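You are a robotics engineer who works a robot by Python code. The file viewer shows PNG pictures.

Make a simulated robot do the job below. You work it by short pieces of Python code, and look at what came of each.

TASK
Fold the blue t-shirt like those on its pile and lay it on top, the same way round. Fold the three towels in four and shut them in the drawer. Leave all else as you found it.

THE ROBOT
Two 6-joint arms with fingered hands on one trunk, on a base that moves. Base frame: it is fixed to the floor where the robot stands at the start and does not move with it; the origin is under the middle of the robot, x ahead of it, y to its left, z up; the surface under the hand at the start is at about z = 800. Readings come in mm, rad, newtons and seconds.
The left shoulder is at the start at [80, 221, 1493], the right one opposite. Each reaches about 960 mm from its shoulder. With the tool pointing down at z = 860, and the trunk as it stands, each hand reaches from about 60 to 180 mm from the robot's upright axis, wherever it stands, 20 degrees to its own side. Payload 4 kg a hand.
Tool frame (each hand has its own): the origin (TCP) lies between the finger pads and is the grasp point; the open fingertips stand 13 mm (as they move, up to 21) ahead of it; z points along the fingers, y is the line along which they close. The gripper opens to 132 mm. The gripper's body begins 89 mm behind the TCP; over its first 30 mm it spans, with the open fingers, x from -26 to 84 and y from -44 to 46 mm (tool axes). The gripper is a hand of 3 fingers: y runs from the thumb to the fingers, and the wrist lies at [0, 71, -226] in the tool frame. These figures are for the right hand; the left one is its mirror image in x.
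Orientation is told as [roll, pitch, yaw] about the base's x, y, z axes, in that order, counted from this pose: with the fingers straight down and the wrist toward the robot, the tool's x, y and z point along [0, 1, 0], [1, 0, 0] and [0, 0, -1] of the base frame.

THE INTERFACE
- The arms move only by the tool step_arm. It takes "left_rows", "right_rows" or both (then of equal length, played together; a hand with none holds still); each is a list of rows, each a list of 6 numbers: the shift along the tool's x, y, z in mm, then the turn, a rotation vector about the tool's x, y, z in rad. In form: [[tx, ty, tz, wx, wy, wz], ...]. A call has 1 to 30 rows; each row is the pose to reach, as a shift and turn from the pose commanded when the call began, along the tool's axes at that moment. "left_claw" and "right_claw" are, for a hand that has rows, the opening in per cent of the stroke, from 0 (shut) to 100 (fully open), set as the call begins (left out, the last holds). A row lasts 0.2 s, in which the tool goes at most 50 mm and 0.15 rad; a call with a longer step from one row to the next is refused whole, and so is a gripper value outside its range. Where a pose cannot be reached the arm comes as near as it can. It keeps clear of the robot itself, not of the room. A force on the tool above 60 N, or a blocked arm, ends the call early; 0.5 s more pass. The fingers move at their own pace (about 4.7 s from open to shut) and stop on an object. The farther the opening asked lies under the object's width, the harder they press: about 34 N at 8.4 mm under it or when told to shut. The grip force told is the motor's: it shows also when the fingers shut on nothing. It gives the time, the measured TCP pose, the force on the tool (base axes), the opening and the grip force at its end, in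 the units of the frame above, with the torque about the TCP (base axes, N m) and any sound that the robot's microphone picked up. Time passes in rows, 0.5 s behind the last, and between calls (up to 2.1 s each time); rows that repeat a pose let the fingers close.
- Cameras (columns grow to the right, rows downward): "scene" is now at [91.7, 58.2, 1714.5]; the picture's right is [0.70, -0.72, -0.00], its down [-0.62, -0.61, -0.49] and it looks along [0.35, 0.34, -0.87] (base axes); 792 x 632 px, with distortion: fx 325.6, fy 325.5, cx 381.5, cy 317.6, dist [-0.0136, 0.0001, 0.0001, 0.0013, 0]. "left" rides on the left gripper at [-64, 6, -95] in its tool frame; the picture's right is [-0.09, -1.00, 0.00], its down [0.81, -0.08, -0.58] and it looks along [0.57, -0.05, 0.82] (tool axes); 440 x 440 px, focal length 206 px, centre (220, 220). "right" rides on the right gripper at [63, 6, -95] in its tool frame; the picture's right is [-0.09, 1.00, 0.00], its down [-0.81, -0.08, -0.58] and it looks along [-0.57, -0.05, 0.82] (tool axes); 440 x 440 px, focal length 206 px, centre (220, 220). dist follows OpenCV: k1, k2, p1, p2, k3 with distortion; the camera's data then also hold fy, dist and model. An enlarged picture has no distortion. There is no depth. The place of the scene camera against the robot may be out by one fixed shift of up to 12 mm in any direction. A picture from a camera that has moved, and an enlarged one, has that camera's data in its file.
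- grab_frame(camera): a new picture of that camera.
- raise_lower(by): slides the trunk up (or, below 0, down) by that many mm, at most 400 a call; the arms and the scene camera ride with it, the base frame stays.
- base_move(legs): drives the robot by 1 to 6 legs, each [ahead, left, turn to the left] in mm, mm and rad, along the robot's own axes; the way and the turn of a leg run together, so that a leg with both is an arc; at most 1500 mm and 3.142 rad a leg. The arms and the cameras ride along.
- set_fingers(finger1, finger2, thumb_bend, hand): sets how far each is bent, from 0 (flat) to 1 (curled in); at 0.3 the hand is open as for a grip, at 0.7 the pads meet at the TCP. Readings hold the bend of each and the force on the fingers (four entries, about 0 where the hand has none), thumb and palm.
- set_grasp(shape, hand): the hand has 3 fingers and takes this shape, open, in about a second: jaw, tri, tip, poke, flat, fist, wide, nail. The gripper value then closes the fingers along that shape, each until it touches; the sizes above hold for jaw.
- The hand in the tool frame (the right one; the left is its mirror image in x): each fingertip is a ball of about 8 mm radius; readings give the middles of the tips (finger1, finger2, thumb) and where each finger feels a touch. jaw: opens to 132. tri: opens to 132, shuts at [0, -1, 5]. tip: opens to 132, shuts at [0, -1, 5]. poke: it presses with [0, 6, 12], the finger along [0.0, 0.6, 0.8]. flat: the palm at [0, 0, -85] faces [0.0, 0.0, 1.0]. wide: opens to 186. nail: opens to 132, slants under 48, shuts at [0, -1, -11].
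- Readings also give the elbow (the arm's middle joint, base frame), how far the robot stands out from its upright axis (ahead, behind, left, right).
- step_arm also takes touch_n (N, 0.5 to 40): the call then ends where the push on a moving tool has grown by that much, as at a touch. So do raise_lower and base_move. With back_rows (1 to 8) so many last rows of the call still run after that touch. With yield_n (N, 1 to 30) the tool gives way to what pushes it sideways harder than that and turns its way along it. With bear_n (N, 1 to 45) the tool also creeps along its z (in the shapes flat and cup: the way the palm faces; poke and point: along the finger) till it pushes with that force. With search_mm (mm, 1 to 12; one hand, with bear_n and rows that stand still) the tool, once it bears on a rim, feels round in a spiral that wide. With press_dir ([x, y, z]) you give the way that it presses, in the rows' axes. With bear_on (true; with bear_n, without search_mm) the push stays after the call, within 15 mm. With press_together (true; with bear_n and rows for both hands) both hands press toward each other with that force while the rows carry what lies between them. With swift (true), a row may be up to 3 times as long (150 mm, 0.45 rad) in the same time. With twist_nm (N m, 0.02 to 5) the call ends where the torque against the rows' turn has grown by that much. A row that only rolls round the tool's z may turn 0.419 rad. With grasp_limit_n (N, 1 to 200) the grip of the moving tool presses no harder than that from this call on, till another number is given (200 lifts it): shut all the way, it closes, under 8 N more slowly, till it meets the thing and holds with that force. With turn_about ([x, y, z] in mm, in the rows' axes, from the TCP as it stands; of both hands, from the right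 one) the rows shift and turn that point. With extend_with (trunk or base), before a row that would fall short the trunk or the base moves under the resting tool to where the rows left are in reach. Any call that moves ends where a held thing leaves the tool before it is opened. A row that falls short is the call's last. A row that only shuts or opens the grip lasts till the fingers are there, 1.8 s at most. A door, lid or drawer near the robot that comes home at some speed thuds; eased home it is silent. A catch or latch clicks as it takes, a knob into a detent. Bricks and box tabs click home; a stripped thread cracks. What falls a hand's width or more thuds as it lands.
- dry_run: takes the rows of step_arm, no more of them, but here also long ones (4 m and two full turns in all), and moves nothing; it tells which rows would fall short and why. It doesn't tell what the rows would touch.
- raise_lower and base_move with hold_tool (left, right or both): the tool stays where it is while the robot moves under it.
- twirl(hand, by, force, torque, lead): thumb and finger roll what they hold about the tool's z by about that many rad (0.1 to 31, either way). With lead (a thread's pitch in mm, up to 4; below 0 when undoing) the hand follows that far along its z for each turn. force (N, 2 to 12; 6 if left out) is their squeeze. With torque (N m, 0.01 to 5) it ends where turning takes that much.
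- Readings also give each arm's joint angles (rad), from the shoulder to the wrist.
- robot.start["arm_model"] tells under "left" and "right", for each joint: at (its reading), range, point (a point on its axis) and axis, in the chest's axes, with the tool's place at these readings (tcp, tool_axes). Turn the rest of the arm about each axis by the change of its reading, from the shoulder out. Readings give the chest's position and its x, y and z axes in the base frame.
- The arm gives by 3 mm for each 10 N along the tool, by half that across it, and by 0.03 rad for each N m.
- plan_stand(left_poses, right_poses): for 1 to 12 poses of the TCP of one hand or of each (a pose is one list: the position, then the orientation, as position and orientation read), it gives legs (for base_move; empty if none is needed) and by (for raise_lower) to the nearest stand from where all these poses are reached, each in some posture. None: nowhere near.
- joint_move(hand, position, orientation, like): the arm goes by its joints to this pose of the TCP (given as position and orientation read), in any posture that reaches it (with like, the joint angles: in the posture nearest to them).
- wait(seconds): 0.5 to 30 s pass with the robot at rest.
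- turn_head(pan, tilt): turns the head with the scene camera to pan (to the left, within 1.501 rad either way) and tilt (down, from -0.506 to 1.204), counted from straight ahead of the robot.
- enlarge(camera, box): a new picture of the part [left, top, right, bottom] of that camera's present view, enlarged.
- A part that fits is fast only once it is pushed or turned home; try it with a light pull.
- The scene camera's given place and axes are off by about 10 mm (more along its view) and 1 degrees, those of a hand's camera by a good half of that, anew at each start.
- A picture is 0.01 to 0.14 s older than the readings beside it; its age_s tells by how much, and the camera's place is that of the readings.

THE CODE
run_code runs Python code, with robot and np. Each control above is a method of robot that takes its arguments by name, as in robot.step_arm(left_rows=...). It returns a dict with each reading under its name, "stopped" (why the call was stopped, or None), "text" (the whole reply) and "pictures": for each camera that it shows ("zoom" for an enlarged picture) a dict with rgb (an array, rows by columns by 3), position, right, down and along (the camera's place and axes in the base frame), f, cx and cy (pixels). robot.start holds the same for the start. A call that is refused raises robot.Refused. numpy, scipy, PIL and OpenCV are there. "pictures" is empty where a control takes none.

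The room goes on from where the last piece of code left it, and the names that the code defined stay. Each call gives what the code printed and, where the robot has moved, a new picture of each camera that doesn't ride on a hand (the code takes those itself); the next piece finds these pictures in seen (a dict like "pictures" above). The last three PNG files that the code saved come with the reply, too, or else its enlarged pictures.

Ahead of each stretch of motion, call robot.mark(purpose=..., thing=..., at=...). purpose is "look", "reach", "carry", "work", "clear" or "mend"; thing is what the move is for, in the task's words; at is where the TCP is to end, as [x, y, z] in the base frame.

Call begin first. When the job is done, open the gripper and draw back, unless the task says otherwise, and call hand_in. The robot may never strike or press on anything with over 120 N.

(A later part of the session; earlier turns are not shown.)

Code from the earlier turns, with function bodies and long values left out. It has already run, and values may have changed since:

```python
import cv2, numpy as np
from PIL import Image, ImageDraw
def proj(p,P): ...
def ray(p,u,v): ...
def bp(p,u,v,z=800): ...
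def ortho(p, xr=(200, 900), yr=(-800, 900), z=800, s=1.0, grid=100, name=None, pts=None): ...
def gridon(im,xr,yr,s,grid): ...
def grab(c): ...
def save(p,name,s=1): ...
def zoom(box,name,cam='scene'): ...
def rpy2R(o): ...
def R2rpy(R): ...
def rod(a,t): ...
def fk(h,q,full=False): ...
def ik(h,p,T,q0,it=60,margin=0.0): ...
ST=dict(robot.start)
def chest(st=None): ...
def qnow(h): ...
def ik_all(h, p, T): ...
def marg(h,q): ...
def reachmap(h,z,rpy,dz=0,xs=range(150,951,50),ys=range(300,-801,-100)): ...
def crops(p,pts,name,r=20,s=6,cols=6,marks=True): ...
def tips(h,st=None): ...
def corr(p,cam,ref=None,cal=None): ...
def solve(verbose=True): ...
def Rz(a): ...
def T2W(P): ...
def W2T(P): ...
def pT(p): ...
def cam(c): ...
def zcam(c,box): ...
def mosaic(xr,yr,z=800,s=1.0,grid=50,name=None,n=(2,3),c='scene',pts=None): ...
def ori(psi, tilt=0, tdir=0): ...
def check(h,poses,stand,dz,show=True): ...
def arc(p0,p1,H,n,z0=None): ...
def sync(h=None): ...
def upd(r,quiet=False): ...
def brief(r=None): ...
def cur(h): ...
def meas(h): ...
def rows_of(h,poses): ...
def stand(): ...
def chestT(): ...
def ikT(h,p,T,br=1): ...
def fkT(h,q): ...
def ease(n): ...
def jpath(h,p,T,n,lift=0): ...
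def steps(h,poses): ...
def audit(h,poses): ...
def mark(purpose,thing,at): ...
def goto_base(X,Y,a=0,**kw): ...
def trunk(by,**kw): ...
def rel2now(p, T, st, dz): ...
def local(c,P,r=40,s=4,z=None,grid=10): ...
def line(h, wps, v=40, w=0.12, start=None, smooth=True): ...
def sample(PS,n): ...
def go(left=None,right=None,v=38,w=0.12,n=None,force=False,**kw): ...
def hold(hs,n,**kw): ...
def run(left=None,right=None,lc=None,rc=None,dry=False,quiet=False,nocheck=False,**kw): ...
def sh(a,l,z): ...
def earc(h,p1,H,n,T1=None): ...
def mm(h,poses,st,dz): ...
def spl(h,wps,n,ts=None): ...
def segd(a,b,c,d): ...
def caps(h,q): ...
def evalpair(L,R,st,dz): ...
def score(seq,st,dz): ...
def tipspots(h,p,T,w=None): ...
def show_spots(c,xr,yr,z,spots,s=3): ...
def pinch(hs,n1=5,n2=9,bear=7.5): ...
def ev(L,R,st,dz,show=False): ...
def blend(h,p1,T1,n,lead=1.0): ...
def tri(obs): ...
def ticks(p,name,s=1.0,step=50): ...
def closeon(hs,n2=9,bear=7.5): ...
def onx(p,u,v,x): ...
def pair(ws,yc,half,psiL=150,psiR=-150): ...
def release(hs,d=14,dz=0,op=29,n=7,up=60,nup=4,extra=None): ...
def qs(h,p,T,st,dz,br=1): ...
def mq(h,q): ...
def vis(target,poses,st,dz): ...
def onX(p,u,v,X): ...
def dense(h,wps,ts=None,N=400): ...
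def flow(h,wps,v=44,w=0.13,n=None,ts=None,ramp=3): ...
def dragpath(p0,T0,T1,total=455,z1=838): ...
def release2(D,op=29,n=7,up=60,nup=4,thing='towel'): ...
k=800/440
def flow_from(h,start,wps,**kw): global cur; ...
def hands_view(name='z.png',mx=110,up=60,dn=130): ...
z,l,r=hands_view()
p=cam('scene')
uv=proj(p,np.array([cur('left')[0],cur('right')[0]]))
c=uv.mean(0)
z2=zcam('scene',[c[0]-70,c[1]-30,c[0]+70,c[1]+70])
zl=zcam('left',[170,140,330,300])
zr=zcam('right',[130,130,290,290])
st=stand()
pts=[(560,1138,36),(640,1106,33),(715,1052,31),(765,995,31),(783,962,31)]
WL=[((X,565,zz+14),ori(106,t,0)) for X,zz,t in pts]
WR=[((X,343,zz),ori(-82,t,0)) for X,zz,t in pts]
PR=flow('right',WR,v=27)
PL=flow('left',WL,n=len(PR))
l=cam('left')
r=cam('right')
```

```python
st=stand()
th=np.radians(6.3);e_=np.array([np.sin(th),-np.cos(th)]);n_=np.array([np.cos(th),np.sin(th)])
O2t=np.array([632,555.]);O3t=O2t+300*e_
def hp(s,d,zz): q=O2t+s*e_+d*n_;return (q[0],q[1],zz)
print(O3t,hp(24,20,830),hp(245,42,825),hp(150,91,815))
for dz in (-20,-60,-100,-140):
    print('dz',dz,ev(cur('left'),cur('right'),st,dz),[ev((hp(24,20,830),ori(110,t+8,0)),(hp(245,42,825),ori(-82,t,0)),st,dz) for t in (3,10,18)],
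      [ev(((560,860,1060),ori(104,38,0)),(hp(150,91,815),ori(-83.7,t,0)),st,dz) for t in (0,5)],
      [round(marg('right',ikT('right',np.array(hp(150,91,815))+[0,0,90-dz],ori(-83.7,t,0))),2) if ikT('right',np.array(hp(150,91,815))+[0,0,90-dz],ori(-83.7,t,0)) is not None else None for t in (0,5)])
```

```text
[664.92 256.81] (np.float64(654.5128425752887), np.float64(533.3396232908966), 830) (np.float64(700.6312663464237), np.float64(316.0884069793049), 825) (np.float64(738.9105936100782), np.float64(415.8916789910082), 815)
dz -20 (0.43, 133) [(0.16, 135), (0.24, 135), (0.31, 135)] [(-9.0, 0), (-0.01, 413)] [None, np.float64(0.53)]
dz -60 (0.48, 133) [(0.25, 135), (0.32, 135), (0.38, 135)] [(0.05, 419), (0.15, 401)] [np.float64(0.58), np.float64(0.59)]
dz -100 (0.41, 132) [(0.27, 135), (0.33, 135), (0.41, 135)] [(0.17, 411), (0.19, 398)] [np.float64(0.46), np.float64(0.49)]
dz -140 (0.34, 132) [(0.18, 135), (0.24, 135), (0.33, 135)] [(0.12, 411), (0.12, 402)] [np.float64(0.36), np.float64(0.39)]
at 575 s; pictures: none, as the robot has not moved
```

```python
mark('work','orange towel',hp(238,45,826))
trunk(-175,hold_tool='both')
print(cur('left')[0],cur('right')[0],chestT()[0][2]-1492)
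WL=[((768,562,948),ori(107,29,0)),(hp(16,92,903),ori(109,24,0)),(hp(16,55,865),ori(110,19,0)),(hp(16,28,839),ori(111,16,0)),(hp(16,23,830),ori(111,15,0))]
WR=[((779,340,934),ori(-82,28,0)),(hp(237,98,893),ori(-82,21,0)),(hp(237,70,859),ori(-82,13,0)),(hp(237,49,835),ori(-82,8,0)),(hp(237,45,827),ori(-82,7,0))]
ts=[0,1,2.6,4.0,5.0,5.3]
PL=flow('left',WL,v=25,ts=ts);n=len(PL)
PL=spl('left',WL,n+1,ts);PR=spl('right',WR,n+1,ts)
audit('left',PL);audit('right',PR)
D=[round(np.linalg.norm(a[0]-b[0])) for a,b in zip(PL,PR)];print(D)
assert max(D)<227
run(PL,PR)
mosaic((560,940),(200,640),z=808,s=2.3,name='m.png')
l=cam('left');r=cam('right')
Image.fromarray(np.hstack([l['rgb'],r['rgb']])).resize((1600,800),Image.BICUBIC).save('h.png')
```

```text
t=577.7 stopped=None
  left p=[783.7, 565.1, 977.1] F=[1.1, -1.4, -0.5] w=0.0 g=34.3 ff=[0.0, 0.0, 0.0, 0.0, 0.0, 0.1] q=[-0.26, 0.37, 1.57, 0.53, -1.11, 1.89]
  right p=[782.4, 343.5, 962.1] F=[0.3, 2.6, 0.1] w=0.0 g=34.4 ff=[0.0, 0.1, 0.1, 0.0, 0.0, 0.1] q=[0.1, 0.39, 1.55, 0.72, -1.58, 1.28]
[783.69 565.15 977.1 ] [782.45 343.5  962.1 ] -84.40000000000009
left n 12 steps [21.58  0.03] min margin 0.91 at 0 min z 830 elbow z 1044
right n 12 steps [16.75  0.05] min margin 0.33 at 10 min z 827 elbow z 1077
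[222, 223, 223, 222, 222, 221, 221, 222, 222, 222, 222, 222]
t=580.7 stopped=None
  left p=[655.8, 542.6, 829.9] F=[1.9, -1.5, 0.8] w=0.0 g=33.6 ff=[0.1, 0.0, 0.0, 0.1, 0.1, 0.0] q=[-0.36, 0.15, 1.53, 0.52, -1.02, 2.07]
  right p=[703.1, 324.6, 826.6] F=[0.4, 2.2, 1.0] w=0.0 g=34.5 ff=[0.0, 0.0, 0.0, 0.0, 0.0, 0.0] q=[0.13, 0.4, 1.22, 0.69, -1.68, 1.31]
  TEXT: left joints allow a turn about the tool's z of: [1.92, -0.524] | right joints allow a turn about the tool's z of: [1.571, -0.698]
at 581 s; pictures: scene, m.png, h.png
```

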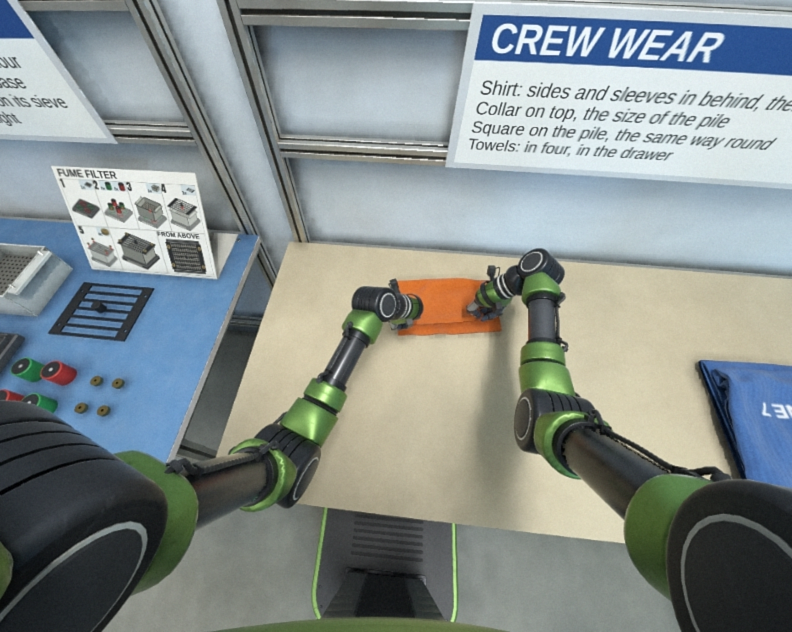

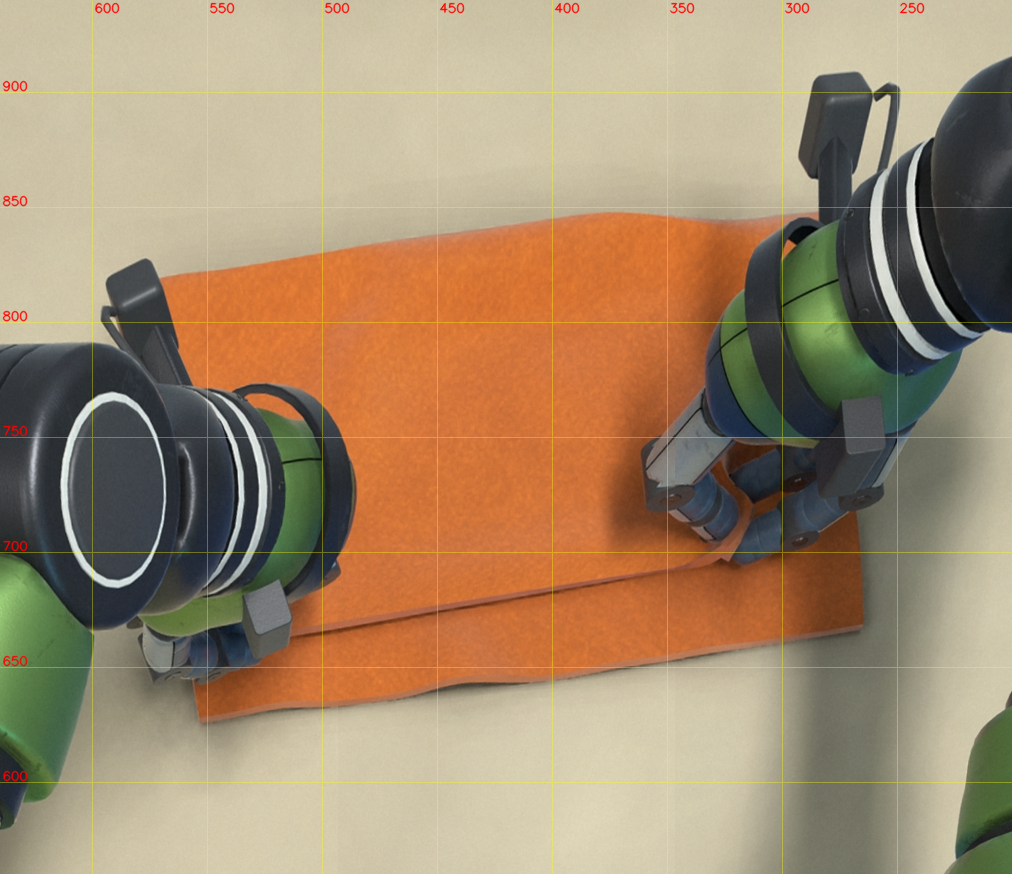

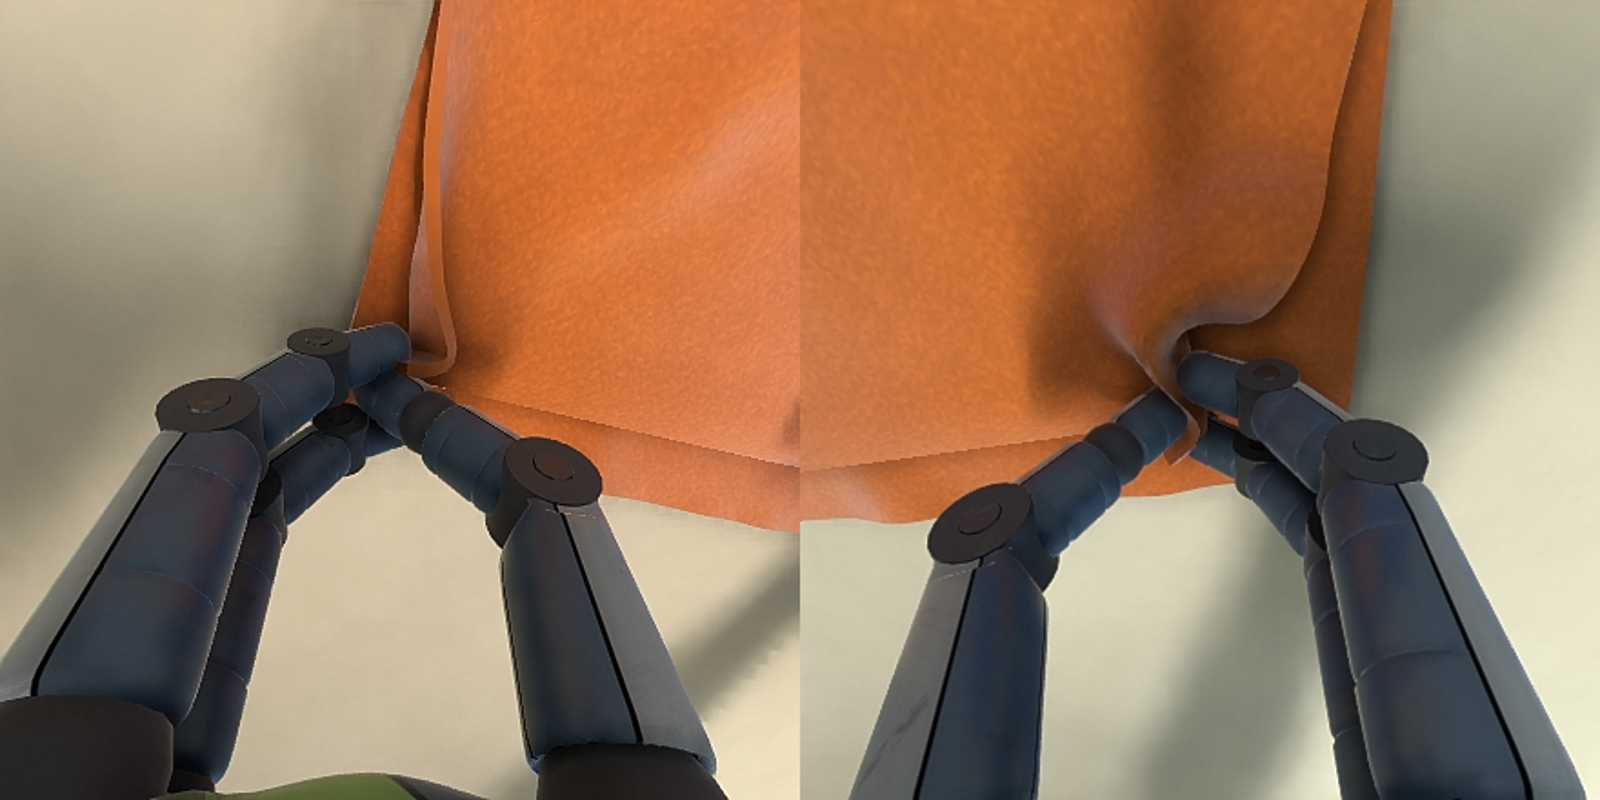

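```python
pl,Tl=cur('left');pr,Tr=cur('right')
nn=np.r_[n_,0]
WL=[(pl-14*nn+[0,0,2],Tl),(pl-28*nn+[0,0,-1],Tl)];WR=[(pr-13*nn+[0,0,2],Tr),(pr-26*nn+[0,0,-1],ori(-82,5,0))]
PL=spl('left',WL,4);PR=spl('right',WR,4)
mark('work','orange towel',WR[-1][0])
run(PL,PR)
mosaic((560,940),(200,640),z=808,s=2.3,name='m.png')
l=cam('left');r=cam('right')
Image.fromarray(np.hstack([l['rgb'],r['rgb']])).resize((1600,800),Image.BICUBIC).save('h.png')
```

```text
t=581.9 stopped=None
  left p=[628.2, 539.9, 828.7] F=[2.2, -1.6, 0.9] w=0.0 g=33.9 ff=[0.0, 0.0, 0.0, 0.1, 0.0, 0.2] q=[-0.39, 0.08, 1.61, 0.5, -1.01, 2.11]
  right p=[677.1, 322.3, 826.0] F=[0.6, 2.3, 1.4] w=0.0 g=34.5 ff=[0.0, 0.0, 0.1, 0.0, 0.1, 0.1] q=[0.14, 0.34, 1.3, 0.69, -1.73, 1.34]
  TEXT: left joints allow a turn about the tool's z of: [1.745, -0.524] | right joints allow a turn about the tool's z of: [1.571, -0.524]
at 582 s; pictures: scene, m.png, h.png
```

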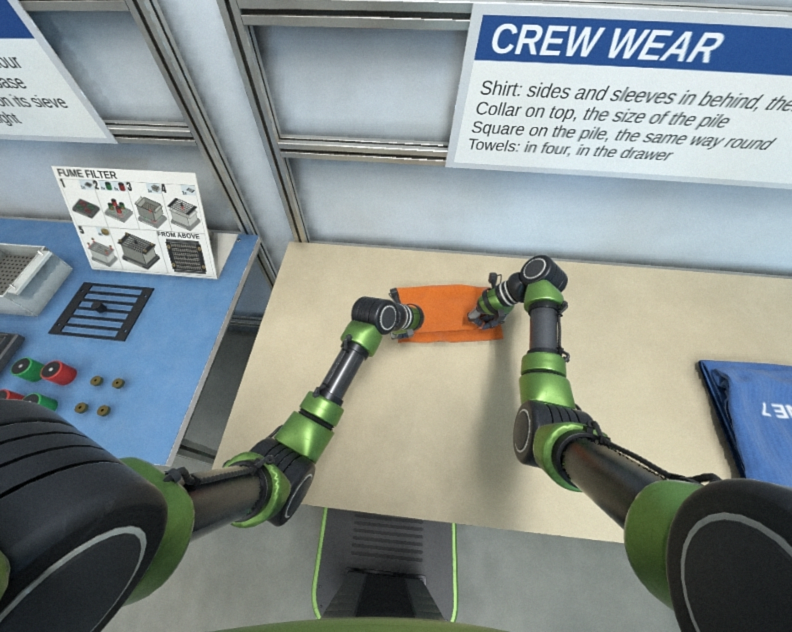

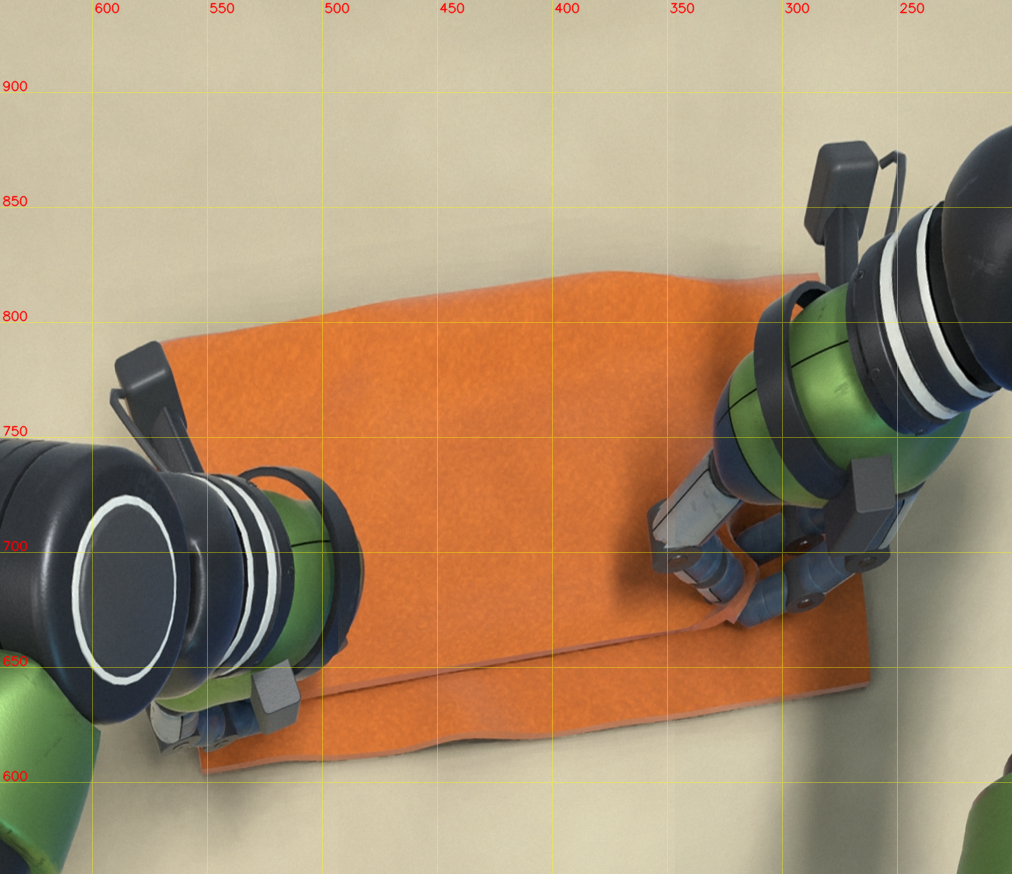

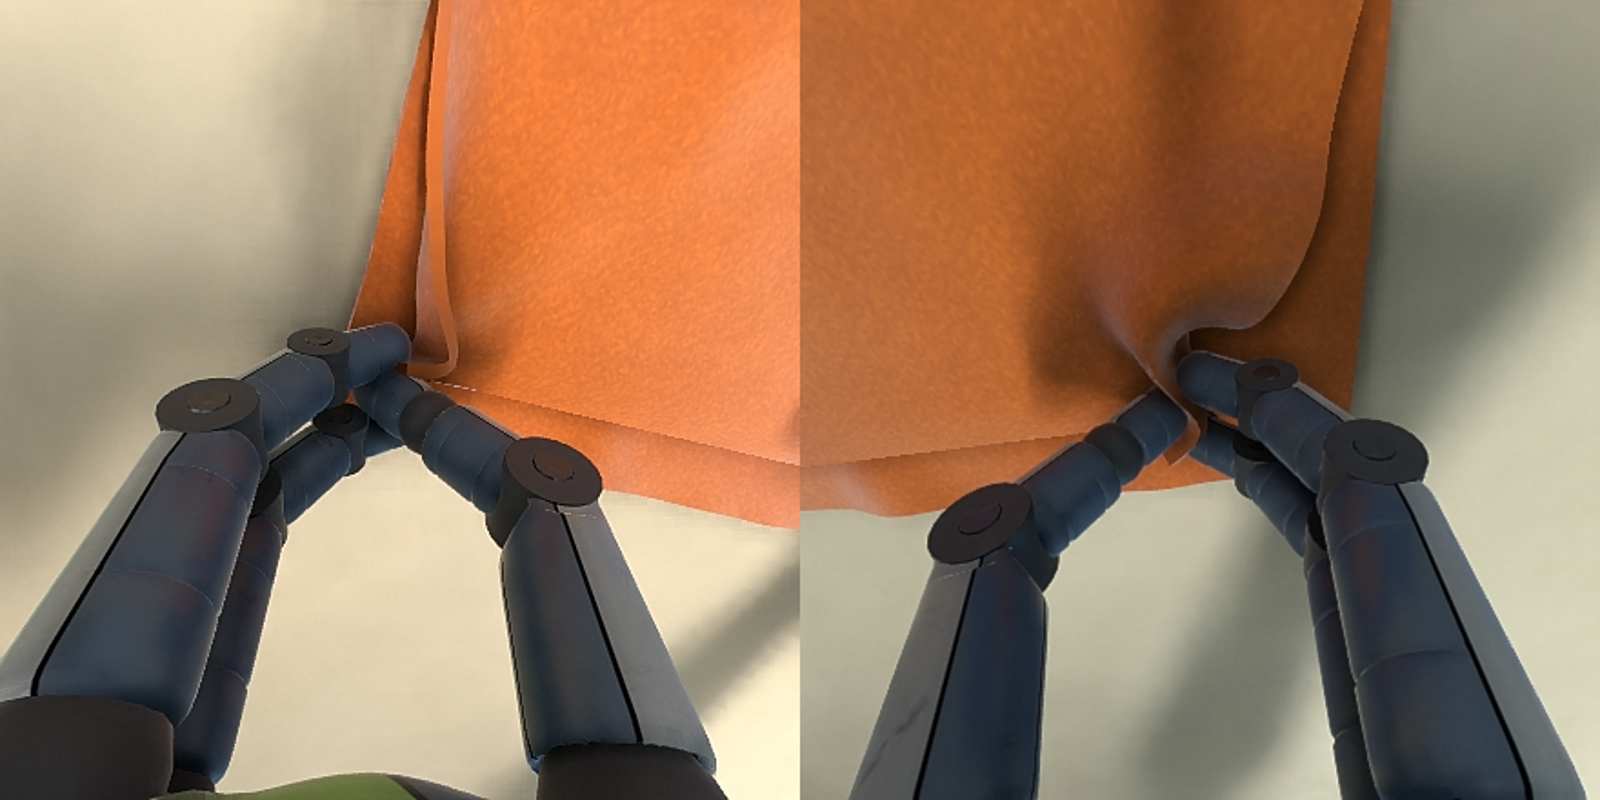

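```python
th=np.radians(7.3);e_=np.array([np.sin(th),-np.cos(th)]);n_=np.array([np.cos(th),np.sin(th)]);O2t=np.array([604.,552])
def sd(p): q=np.array(p[:2])-O2t;return q@e_,q@n_
sl,dl=sd(cur('left')[0]);sr,dr=sd(cur('right')[0]);print(sl,dl,sr,dr)
Tl=cur('left')[1];Tr=cur('right')[1]
WL=[(hp(sl,d,zz),Tl) for d,zz in [(dl+13,862),(dl+20,903),(dl+1,884),(dl-14,859),(dl-25,837),(dl-28,829)]]
WR=[(hp(sr,d,zz),Tr) for d,zz in [(dr+12,857),(dr+17,895),(dr-1,878),(dr-15,855),(dr-26,834),(dr-29,826)]]
ts=[0,1.1,2.3,3.2,4.1,4.9,5.3]
PL=spl('left',WL,12,ts);PR=spl('right',WR,12,ts)
audit('left',PL);audit('right',PR)
print([round(np.linalg.norm(a[0]-b[0])) for a,b in zip(PL,PR)])
mark('work','orange towel',WR[-1][0])
run(PL,PR)
mosaic((540,920),(200,640),z=808,s=2.3,name='m.png')
l=cam('left');r=cam('right')
Image.fromarray(np.hstack([l['rgb'],r['rgb']])).resize((1600,800),Image.BICUBIC).save('h.png')
```

```text
16.49242680338321 22.87576123954696 237.8776251874407 43.01512410066046
left n 12 steps [20.59  0.  ] min margin 0.81 at 4 min z 829 elbow z 1034
right n 12 steps [18.99  0.  ] min margin 0.16 at 5 min z 826 elbow z 1056
[222, 222, 222, 222, 222, 222, 222, 222, 222, 222, 222, 222]
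t=584.8 stopped=None
  left p=[600.5, 536.7, 829.5] F=[2.0, -1.5, 1.0] w=0.0 g=33.7 ff=[0.0, 0.0, 0.1, 0.0, 0.0, 0.1] q=[-0.43, 0.02, 1.68, 0.47, -1.01, 2.15]
  right p=[648.5, 318.4, 825.6] F=[0.2, 2.0, 1.6] w=0.0 g=34.4 ff=[0.0, 0.0, 0.1, 0.0, 0.1, 0.0] q=[0.16, 0.26, 1.41, 0.7, -1.76, 1.35]
  TEXT: left joints allow a turn about the tool's z of: [1.745, -0.524] | right joints allow a turn about the tool's z of: [1.571, -0.349]
at 585 s; pictures: scene, m.png, h.png
```

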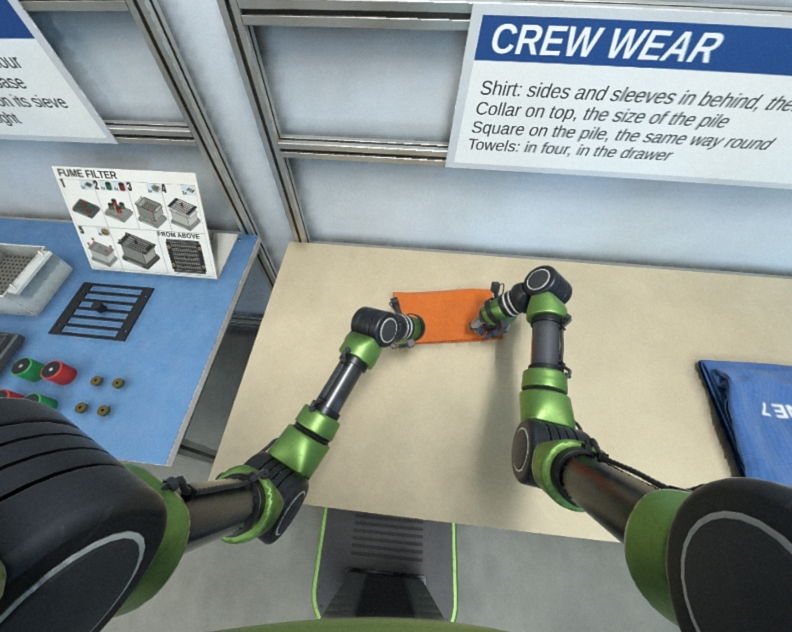

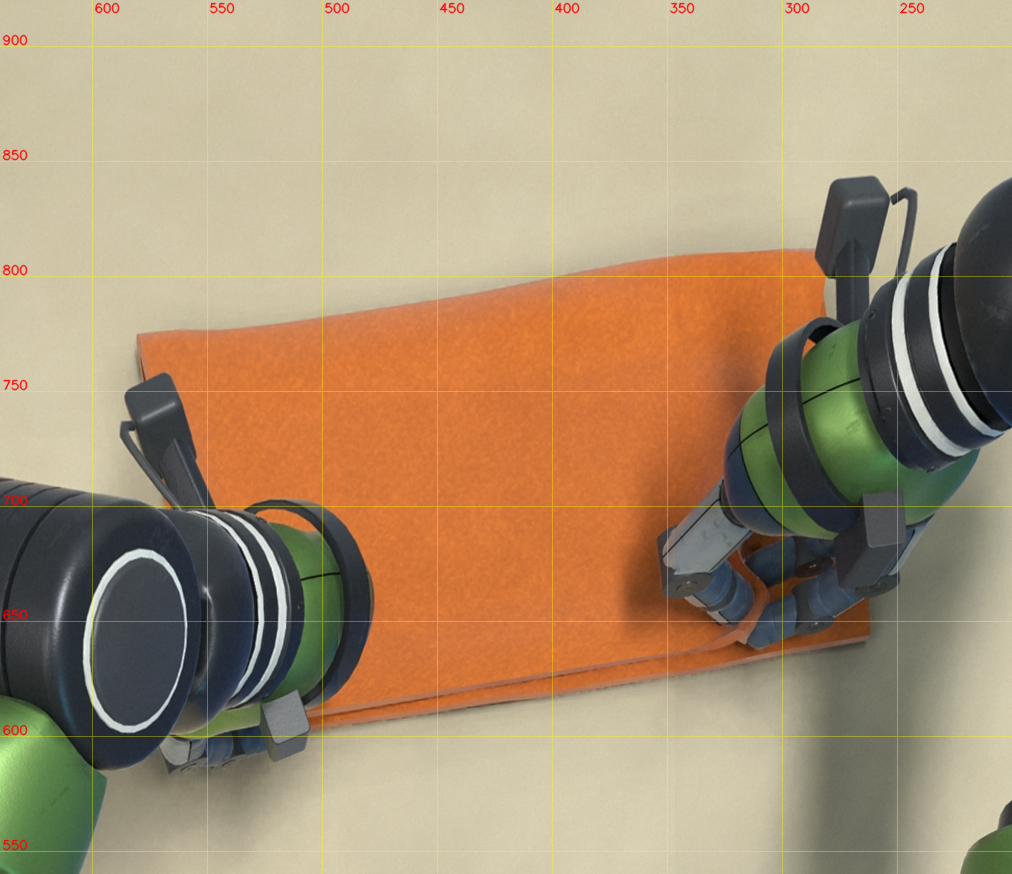

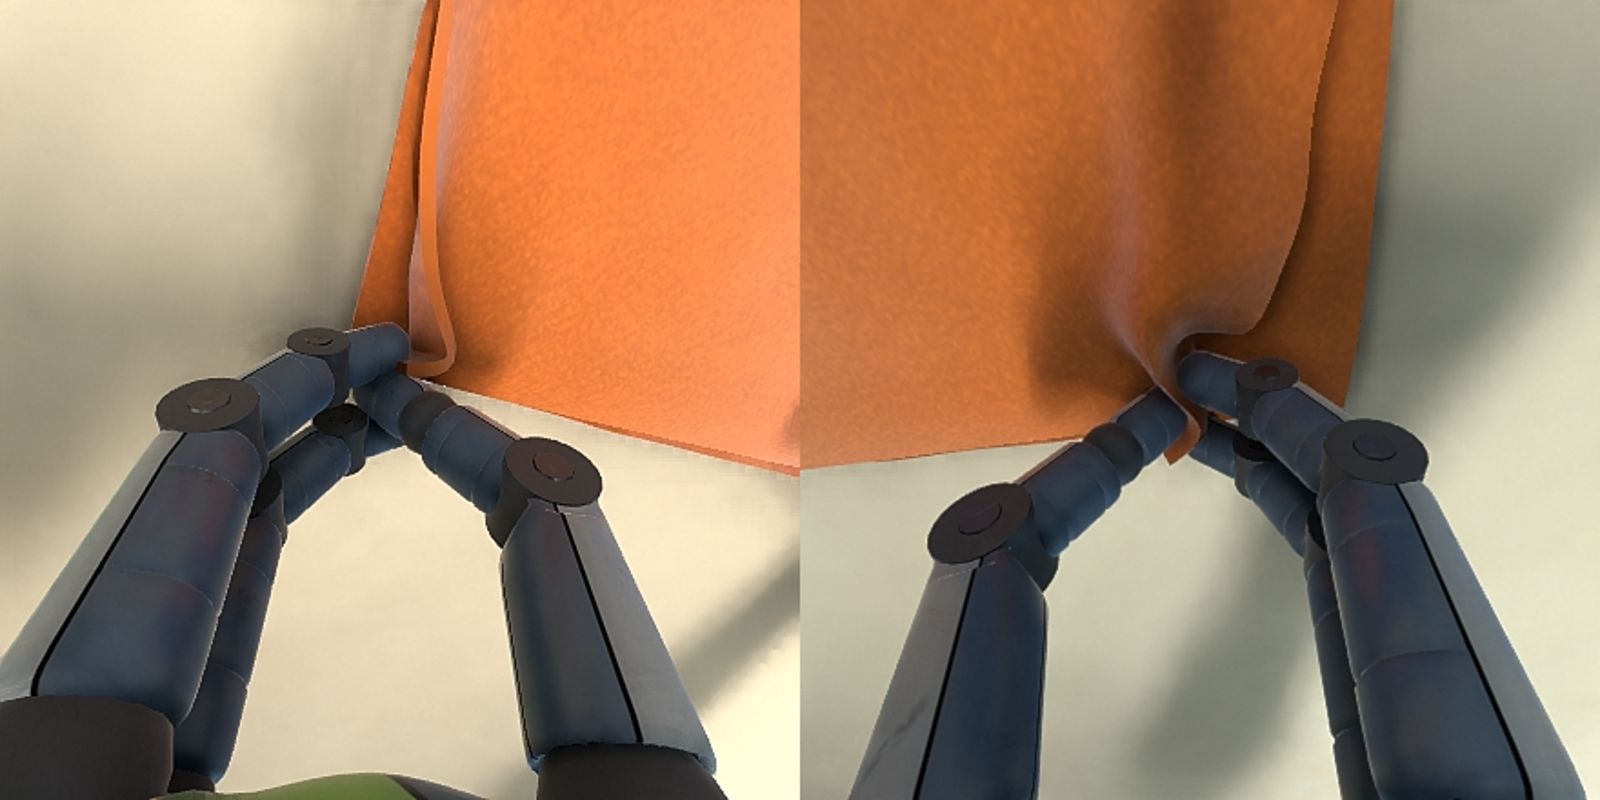

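```python
pl,Tl=cur('left');pr,Tr=cur('right')
dl_=np.array([-11,7,3.]);dr_=np.array([-11,-4,0.])
L1=[(pl+dl_*min(1,(i+1.5)/7),Tl) for i in range(7)];R1=[(pr+dr_*min(1,(i+1.5)/7),Tr) for i in range(7)]
WL=[(L1[-1][0]+[-3,3,45],Tl),((578,640,940),ori(108,24,5)),((560,860,1060),ori(104,38,8))]
WR=[(R1[-1][0]+[0,0,42],Tr),((665,355,890),ori(-82,3,0)),((690,416,880),ori(-83,2,0))]
L2=flow_from('left',L1[-1],WL,v=44);R2=flow_from('right',R1[-1],WR,n=len(L2))
PL=L1+L2;PR=R1+R2
audit('left',PL);audit('right',PR)
print([ev(a,b,stand(),-84.4)[1] for a,b in zip(PL,PR)])
mark('reach','orange towel',WR[-1][0])
run(PL,PR,lc=29,rc=36)
mosaic((540,920),(200,640),z=808,s=2.3,name='m.png')
r=cam('right');save(r,'h.png',2)
Image.fromarray(show_spots('right',(560,860),(220,620),810,[],2.4)).save('o.png')
```

```text
left n 19 steps [43.58  0.06] min margin 0.19 at 17 min z 830 elbow z 1031
right n 19 steps [17.51  0.01] min margin 0.13 at 11 min z 826 elbow z 1053
[138, 140, 141, 143, 144, 146, 146, 147, 150, 170, 206, 235, 261, 288, 314, 342, 368, 376, 376]
t=589.8 stopped=None
  left p=[561.0, 861.9, 1061.0] F=[1.4, 0.7, -0.7] w=38.7 g=0.0 ff=[0.1, 0.0, 0.1, 0.0, 0.0, 0.0] q=[0.53, -0.07, 2.39, 0.95, -1.79, 1.5]
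  right p=[689.9, 416.8, 879.2] F=[0.0, 0.2, 0.5] w=48.3 g=0.0 ff=[0.0, 0.1, 0.1, 0.0, 0.0, 0.0] q=[-0.04, 0.4, 1.36, 0.7, -1.74, 1.61]
  TEXT: left joints allow a turn about the tool's z of: [0.175, -1.396] | right joints allow a turn about the tool's z of: [1.396, -0.524]
at 590 s; pictures: scene, m.png, h.png, o.png
```

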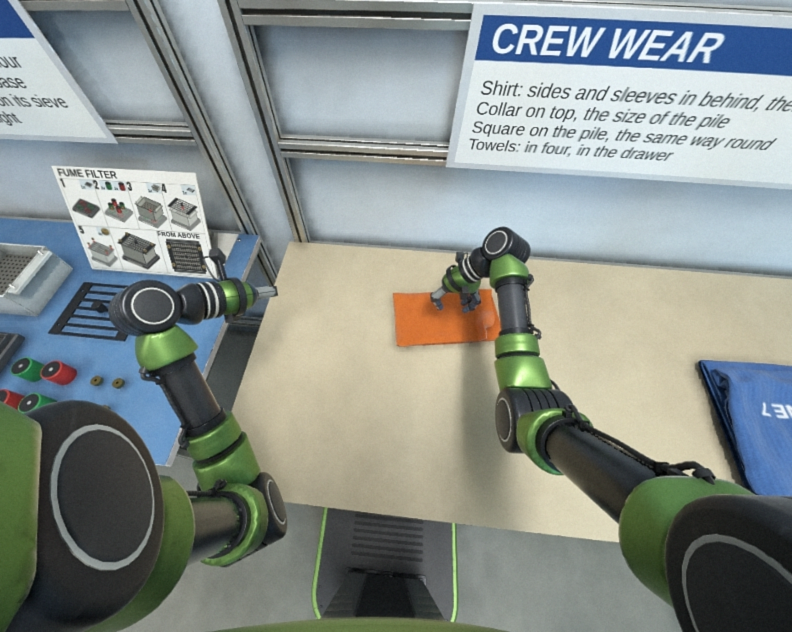

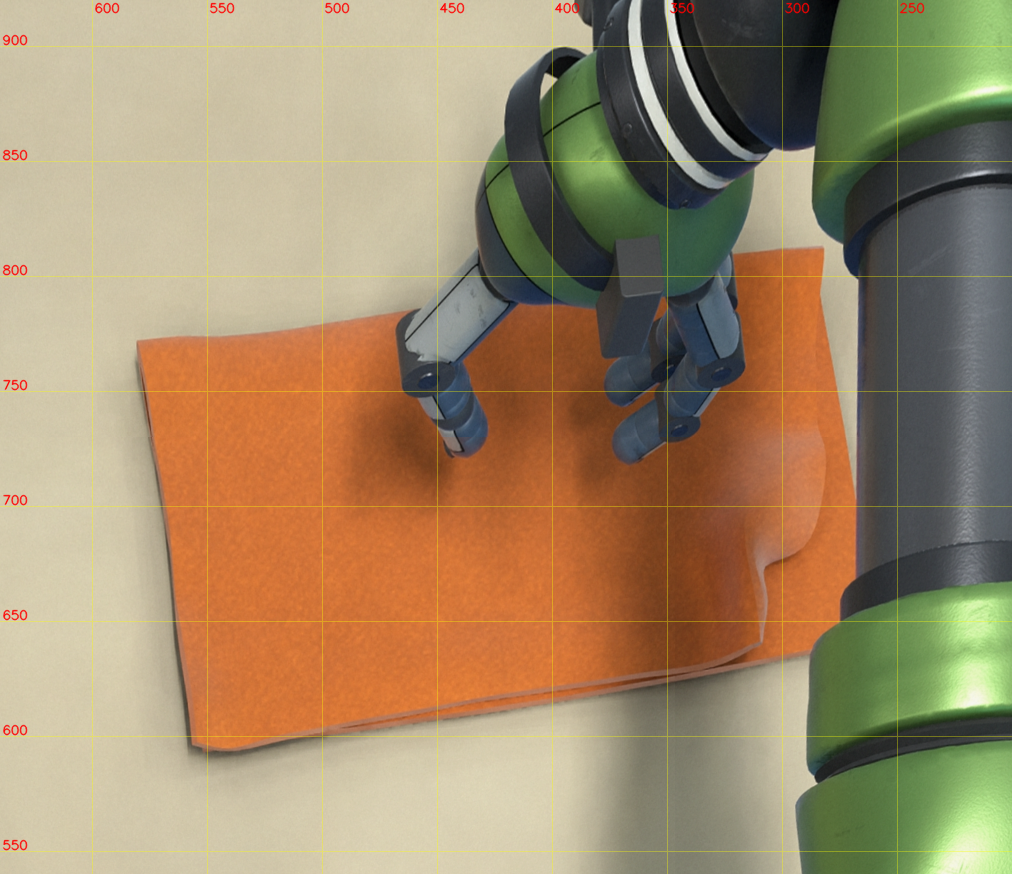

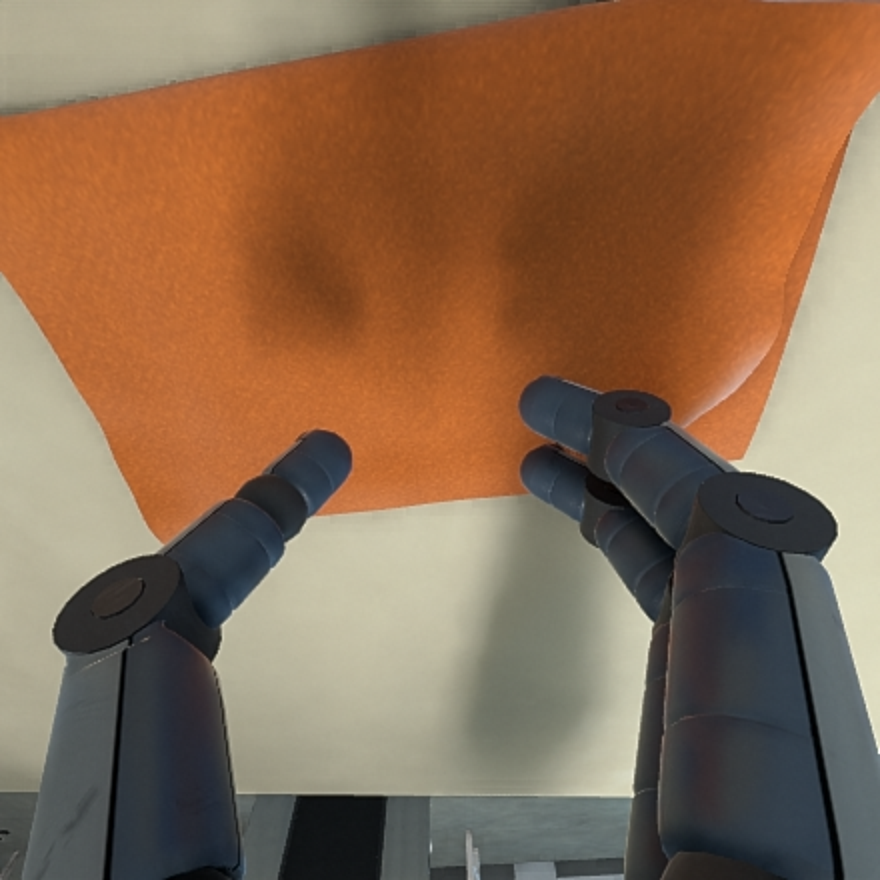

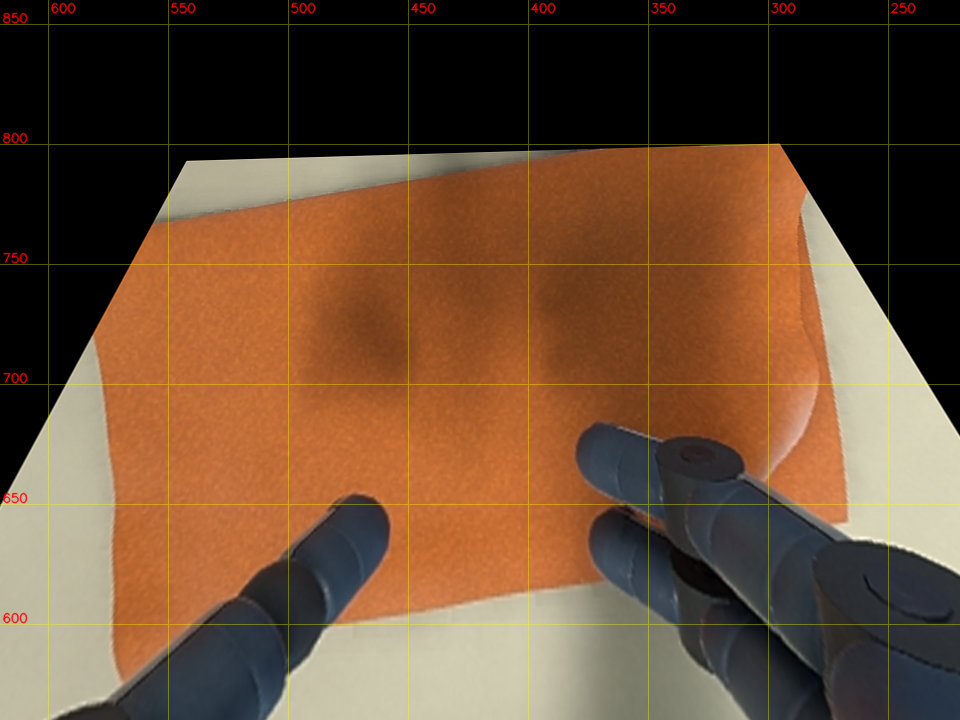

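```python
s0=cam('scene');u=proj(s0,np.array([[610,350,806],[760,250,806],[610,250,806],[760,350,806]]));lo=u.min(0);hi=u.max(0)
zs=zcam('scene',[*lo,*hi]);save(zs,'z.png',1.3)
zr=zcam('right',[290,100,440,260]);save(zr,'h.png',2)
l=cam('left');u=proj(l,np.array([[600,580,806],[820,260,806],[620,250,806],[780,590,806]]));print(u)
```

```text
[[348.82 247.21]
 [505.24 191.38]
 [490.15 282.62]
 [366.98 158.71]]
at 590 s; pictures: z.png, h.png
```

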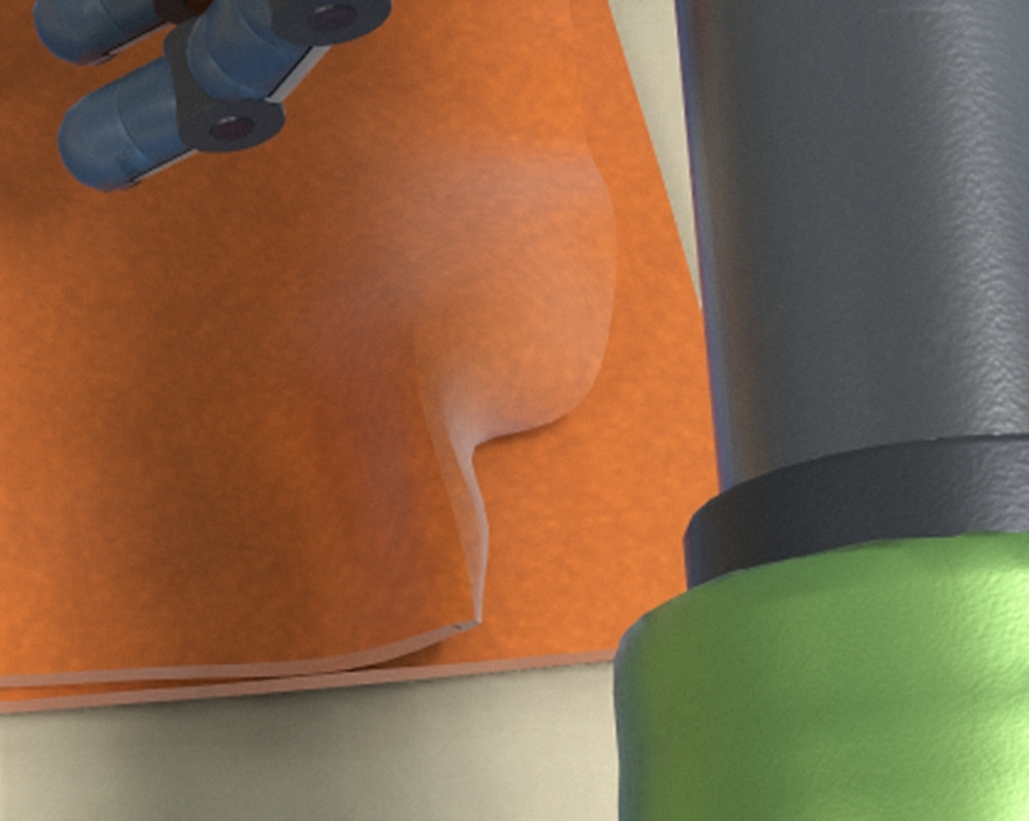

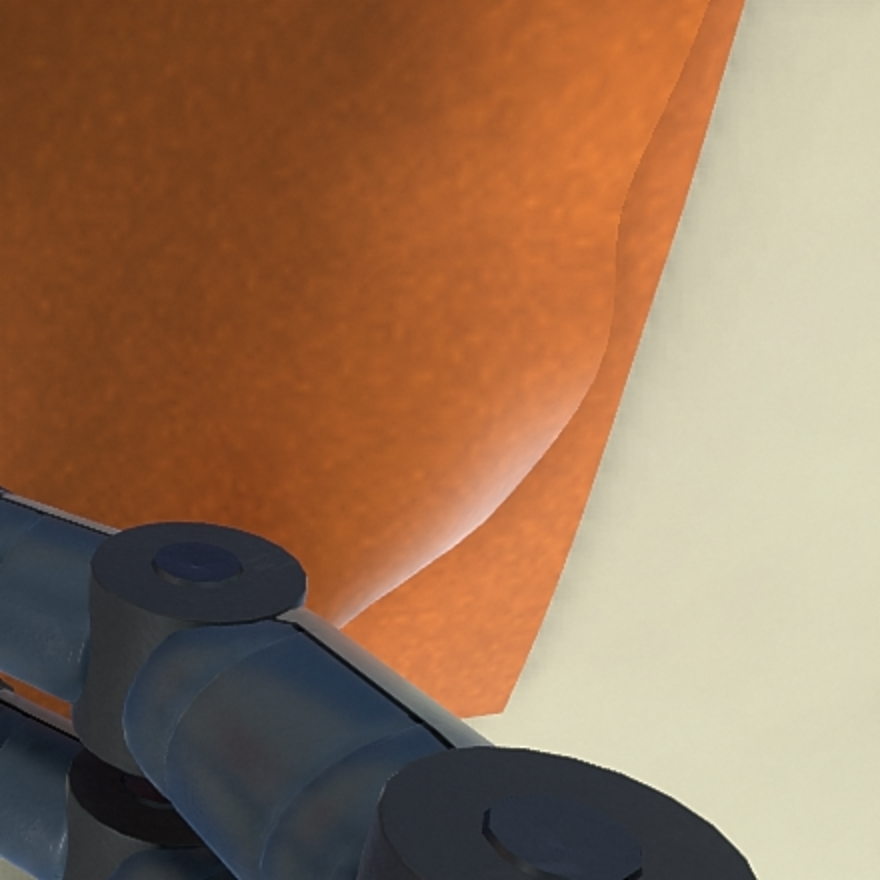

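```python
tp=(703,422.5,826);Tp=ori(-82.3,0,0)
PR=flow('right',[((701,421.5,850),Tp),(tp,Tp)],v=20);audit('right',PR)
mark('reach','orange towel',(703,422,818))
run(None,PR,quiet=True)
mark('work','orange towel',(703,422,818))
pinch(['right'],n2=11)
r=cam('right');save(r,'h.png',2)
mosaic((540,920),(200,640),z=808,s=2.3,name='m.png')
```

```text
right n 6 steps [14.86  0.02] min margin 0.28 at 0 min z 826 elbow z 1081
  down [([703.7, 422.9, 820.2], [-1.1, 0.2, 6.1])]
t=597.2 stopped=None
  left p=[560.8, 862.0, 1061.1] F=[1.5, 0.6, -0.6] w=38.7 g=0.1 ff=[0.0, 0.1, 0.0, 0.0, 0.1, 0.0] q=[0.53, -0.07, 2.39, 0.94, -1.79, 1.5]
  right p=[704.7, 422.5, 820.1] F=[0.5, -0.5, 7.1] w=7.4 g=33.7 ff=[0.0, 0.1, 0.0, 0.0, 0.0, 0.1] q=[-0.05, 0.48, 1.07, 0.7, -1.59, 1.49]
  TEXT: right joints allow a turn about the tool's z of: [1.396, -4.538]
  tips [[12.1, 10.9, 4.8], [-12.5, 8.4, 5.2], [-0.6, -9.8, 2.3]]
at 597 s; pictures: scene, h.png, m.png
```

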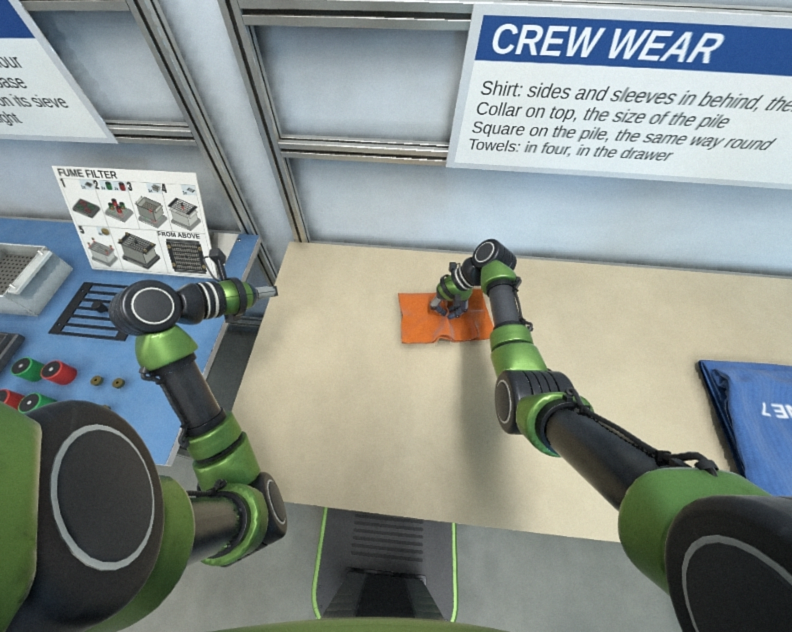

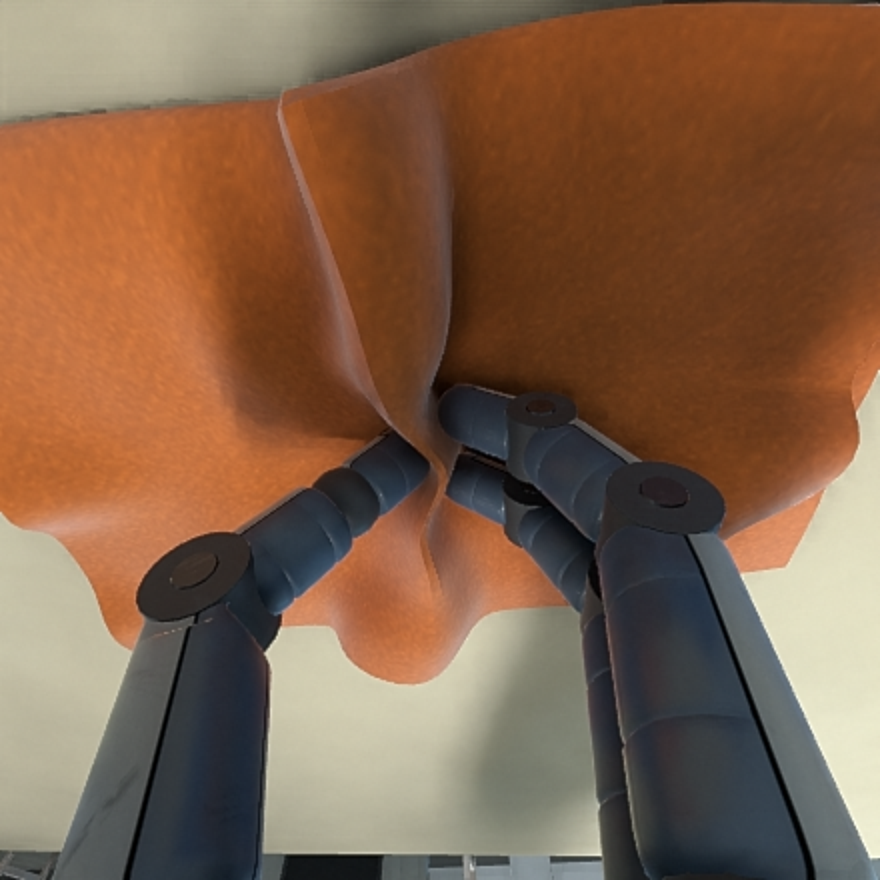

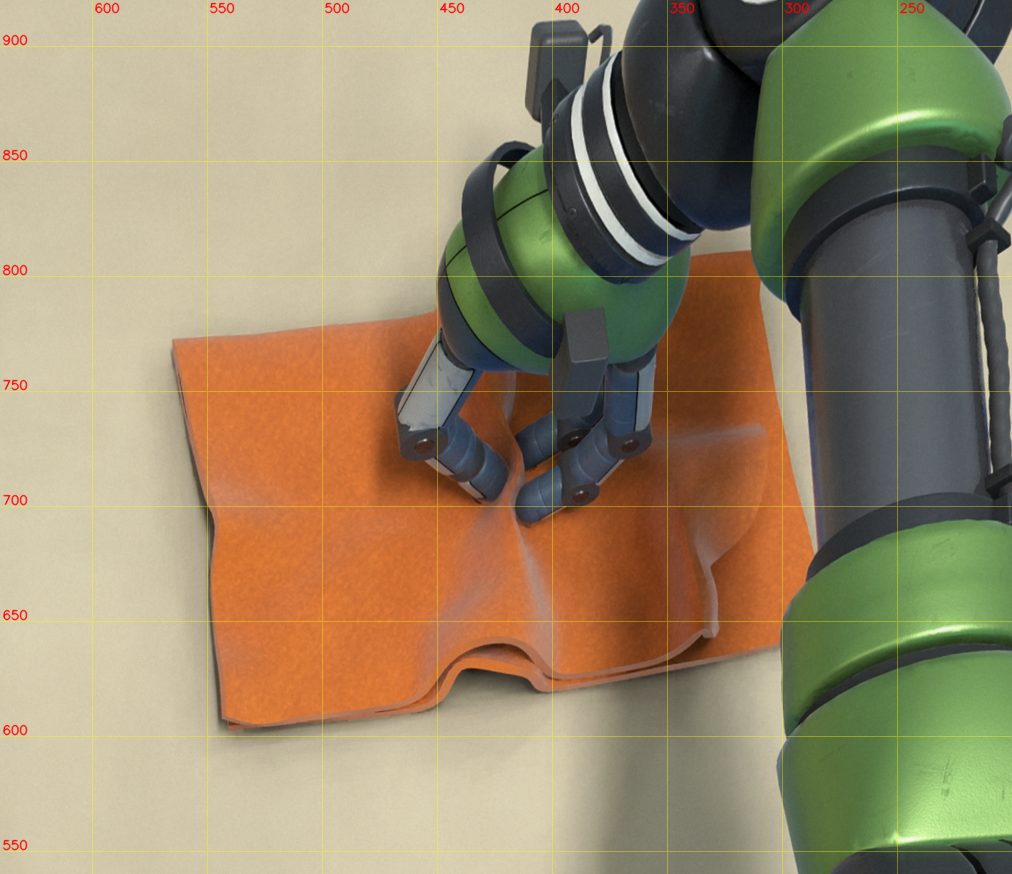

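```python
mark('work','orange towel',(704,422,990))
trunk(170)
print(cur('right')[0],chestT()[0][2]-1492)
r=cam('right');save(r,'h.png',2)
p=cam('scene');c=proj(p,np.array([cur('right')[0]]))[0]
z=zcam('scene',[c[0]-60,c[1]-35,c[0]+60,c[1]+65]);save(z,'z.png',1.3)
l=cam('left');u=proj(l,np.array([cur('right')[0]-[0,0,80]]));print(u)
```

```text
t=599.9 stopped=None
  left p=[561.6, 861.8, 1229.7] F=[1.0, 0.9, -0.9] w=38.7 g=0.0 ff=[0.0, 0.1, 0.1, 0.0, 0.1, 0.0] q=[0.53, -0.07, 2.39, 0.94, -1.79, 1.51]
  right p=[704.1, 422.7, 986.1] F=[0.1, 0.2, -0.1] w=7.4 g=34.1 ff=[0.0, 0.0, 0.0, 0.0, 0.1, 0.0] q=[-0.05, 0.48, 1.06, 0.7, -1.59, 1.49]
[704.06 422.65 986.1 ] 84.29999999999995
[[396.82 221.23]]
at 601 s; pictures: scene, h.png, z.png
```

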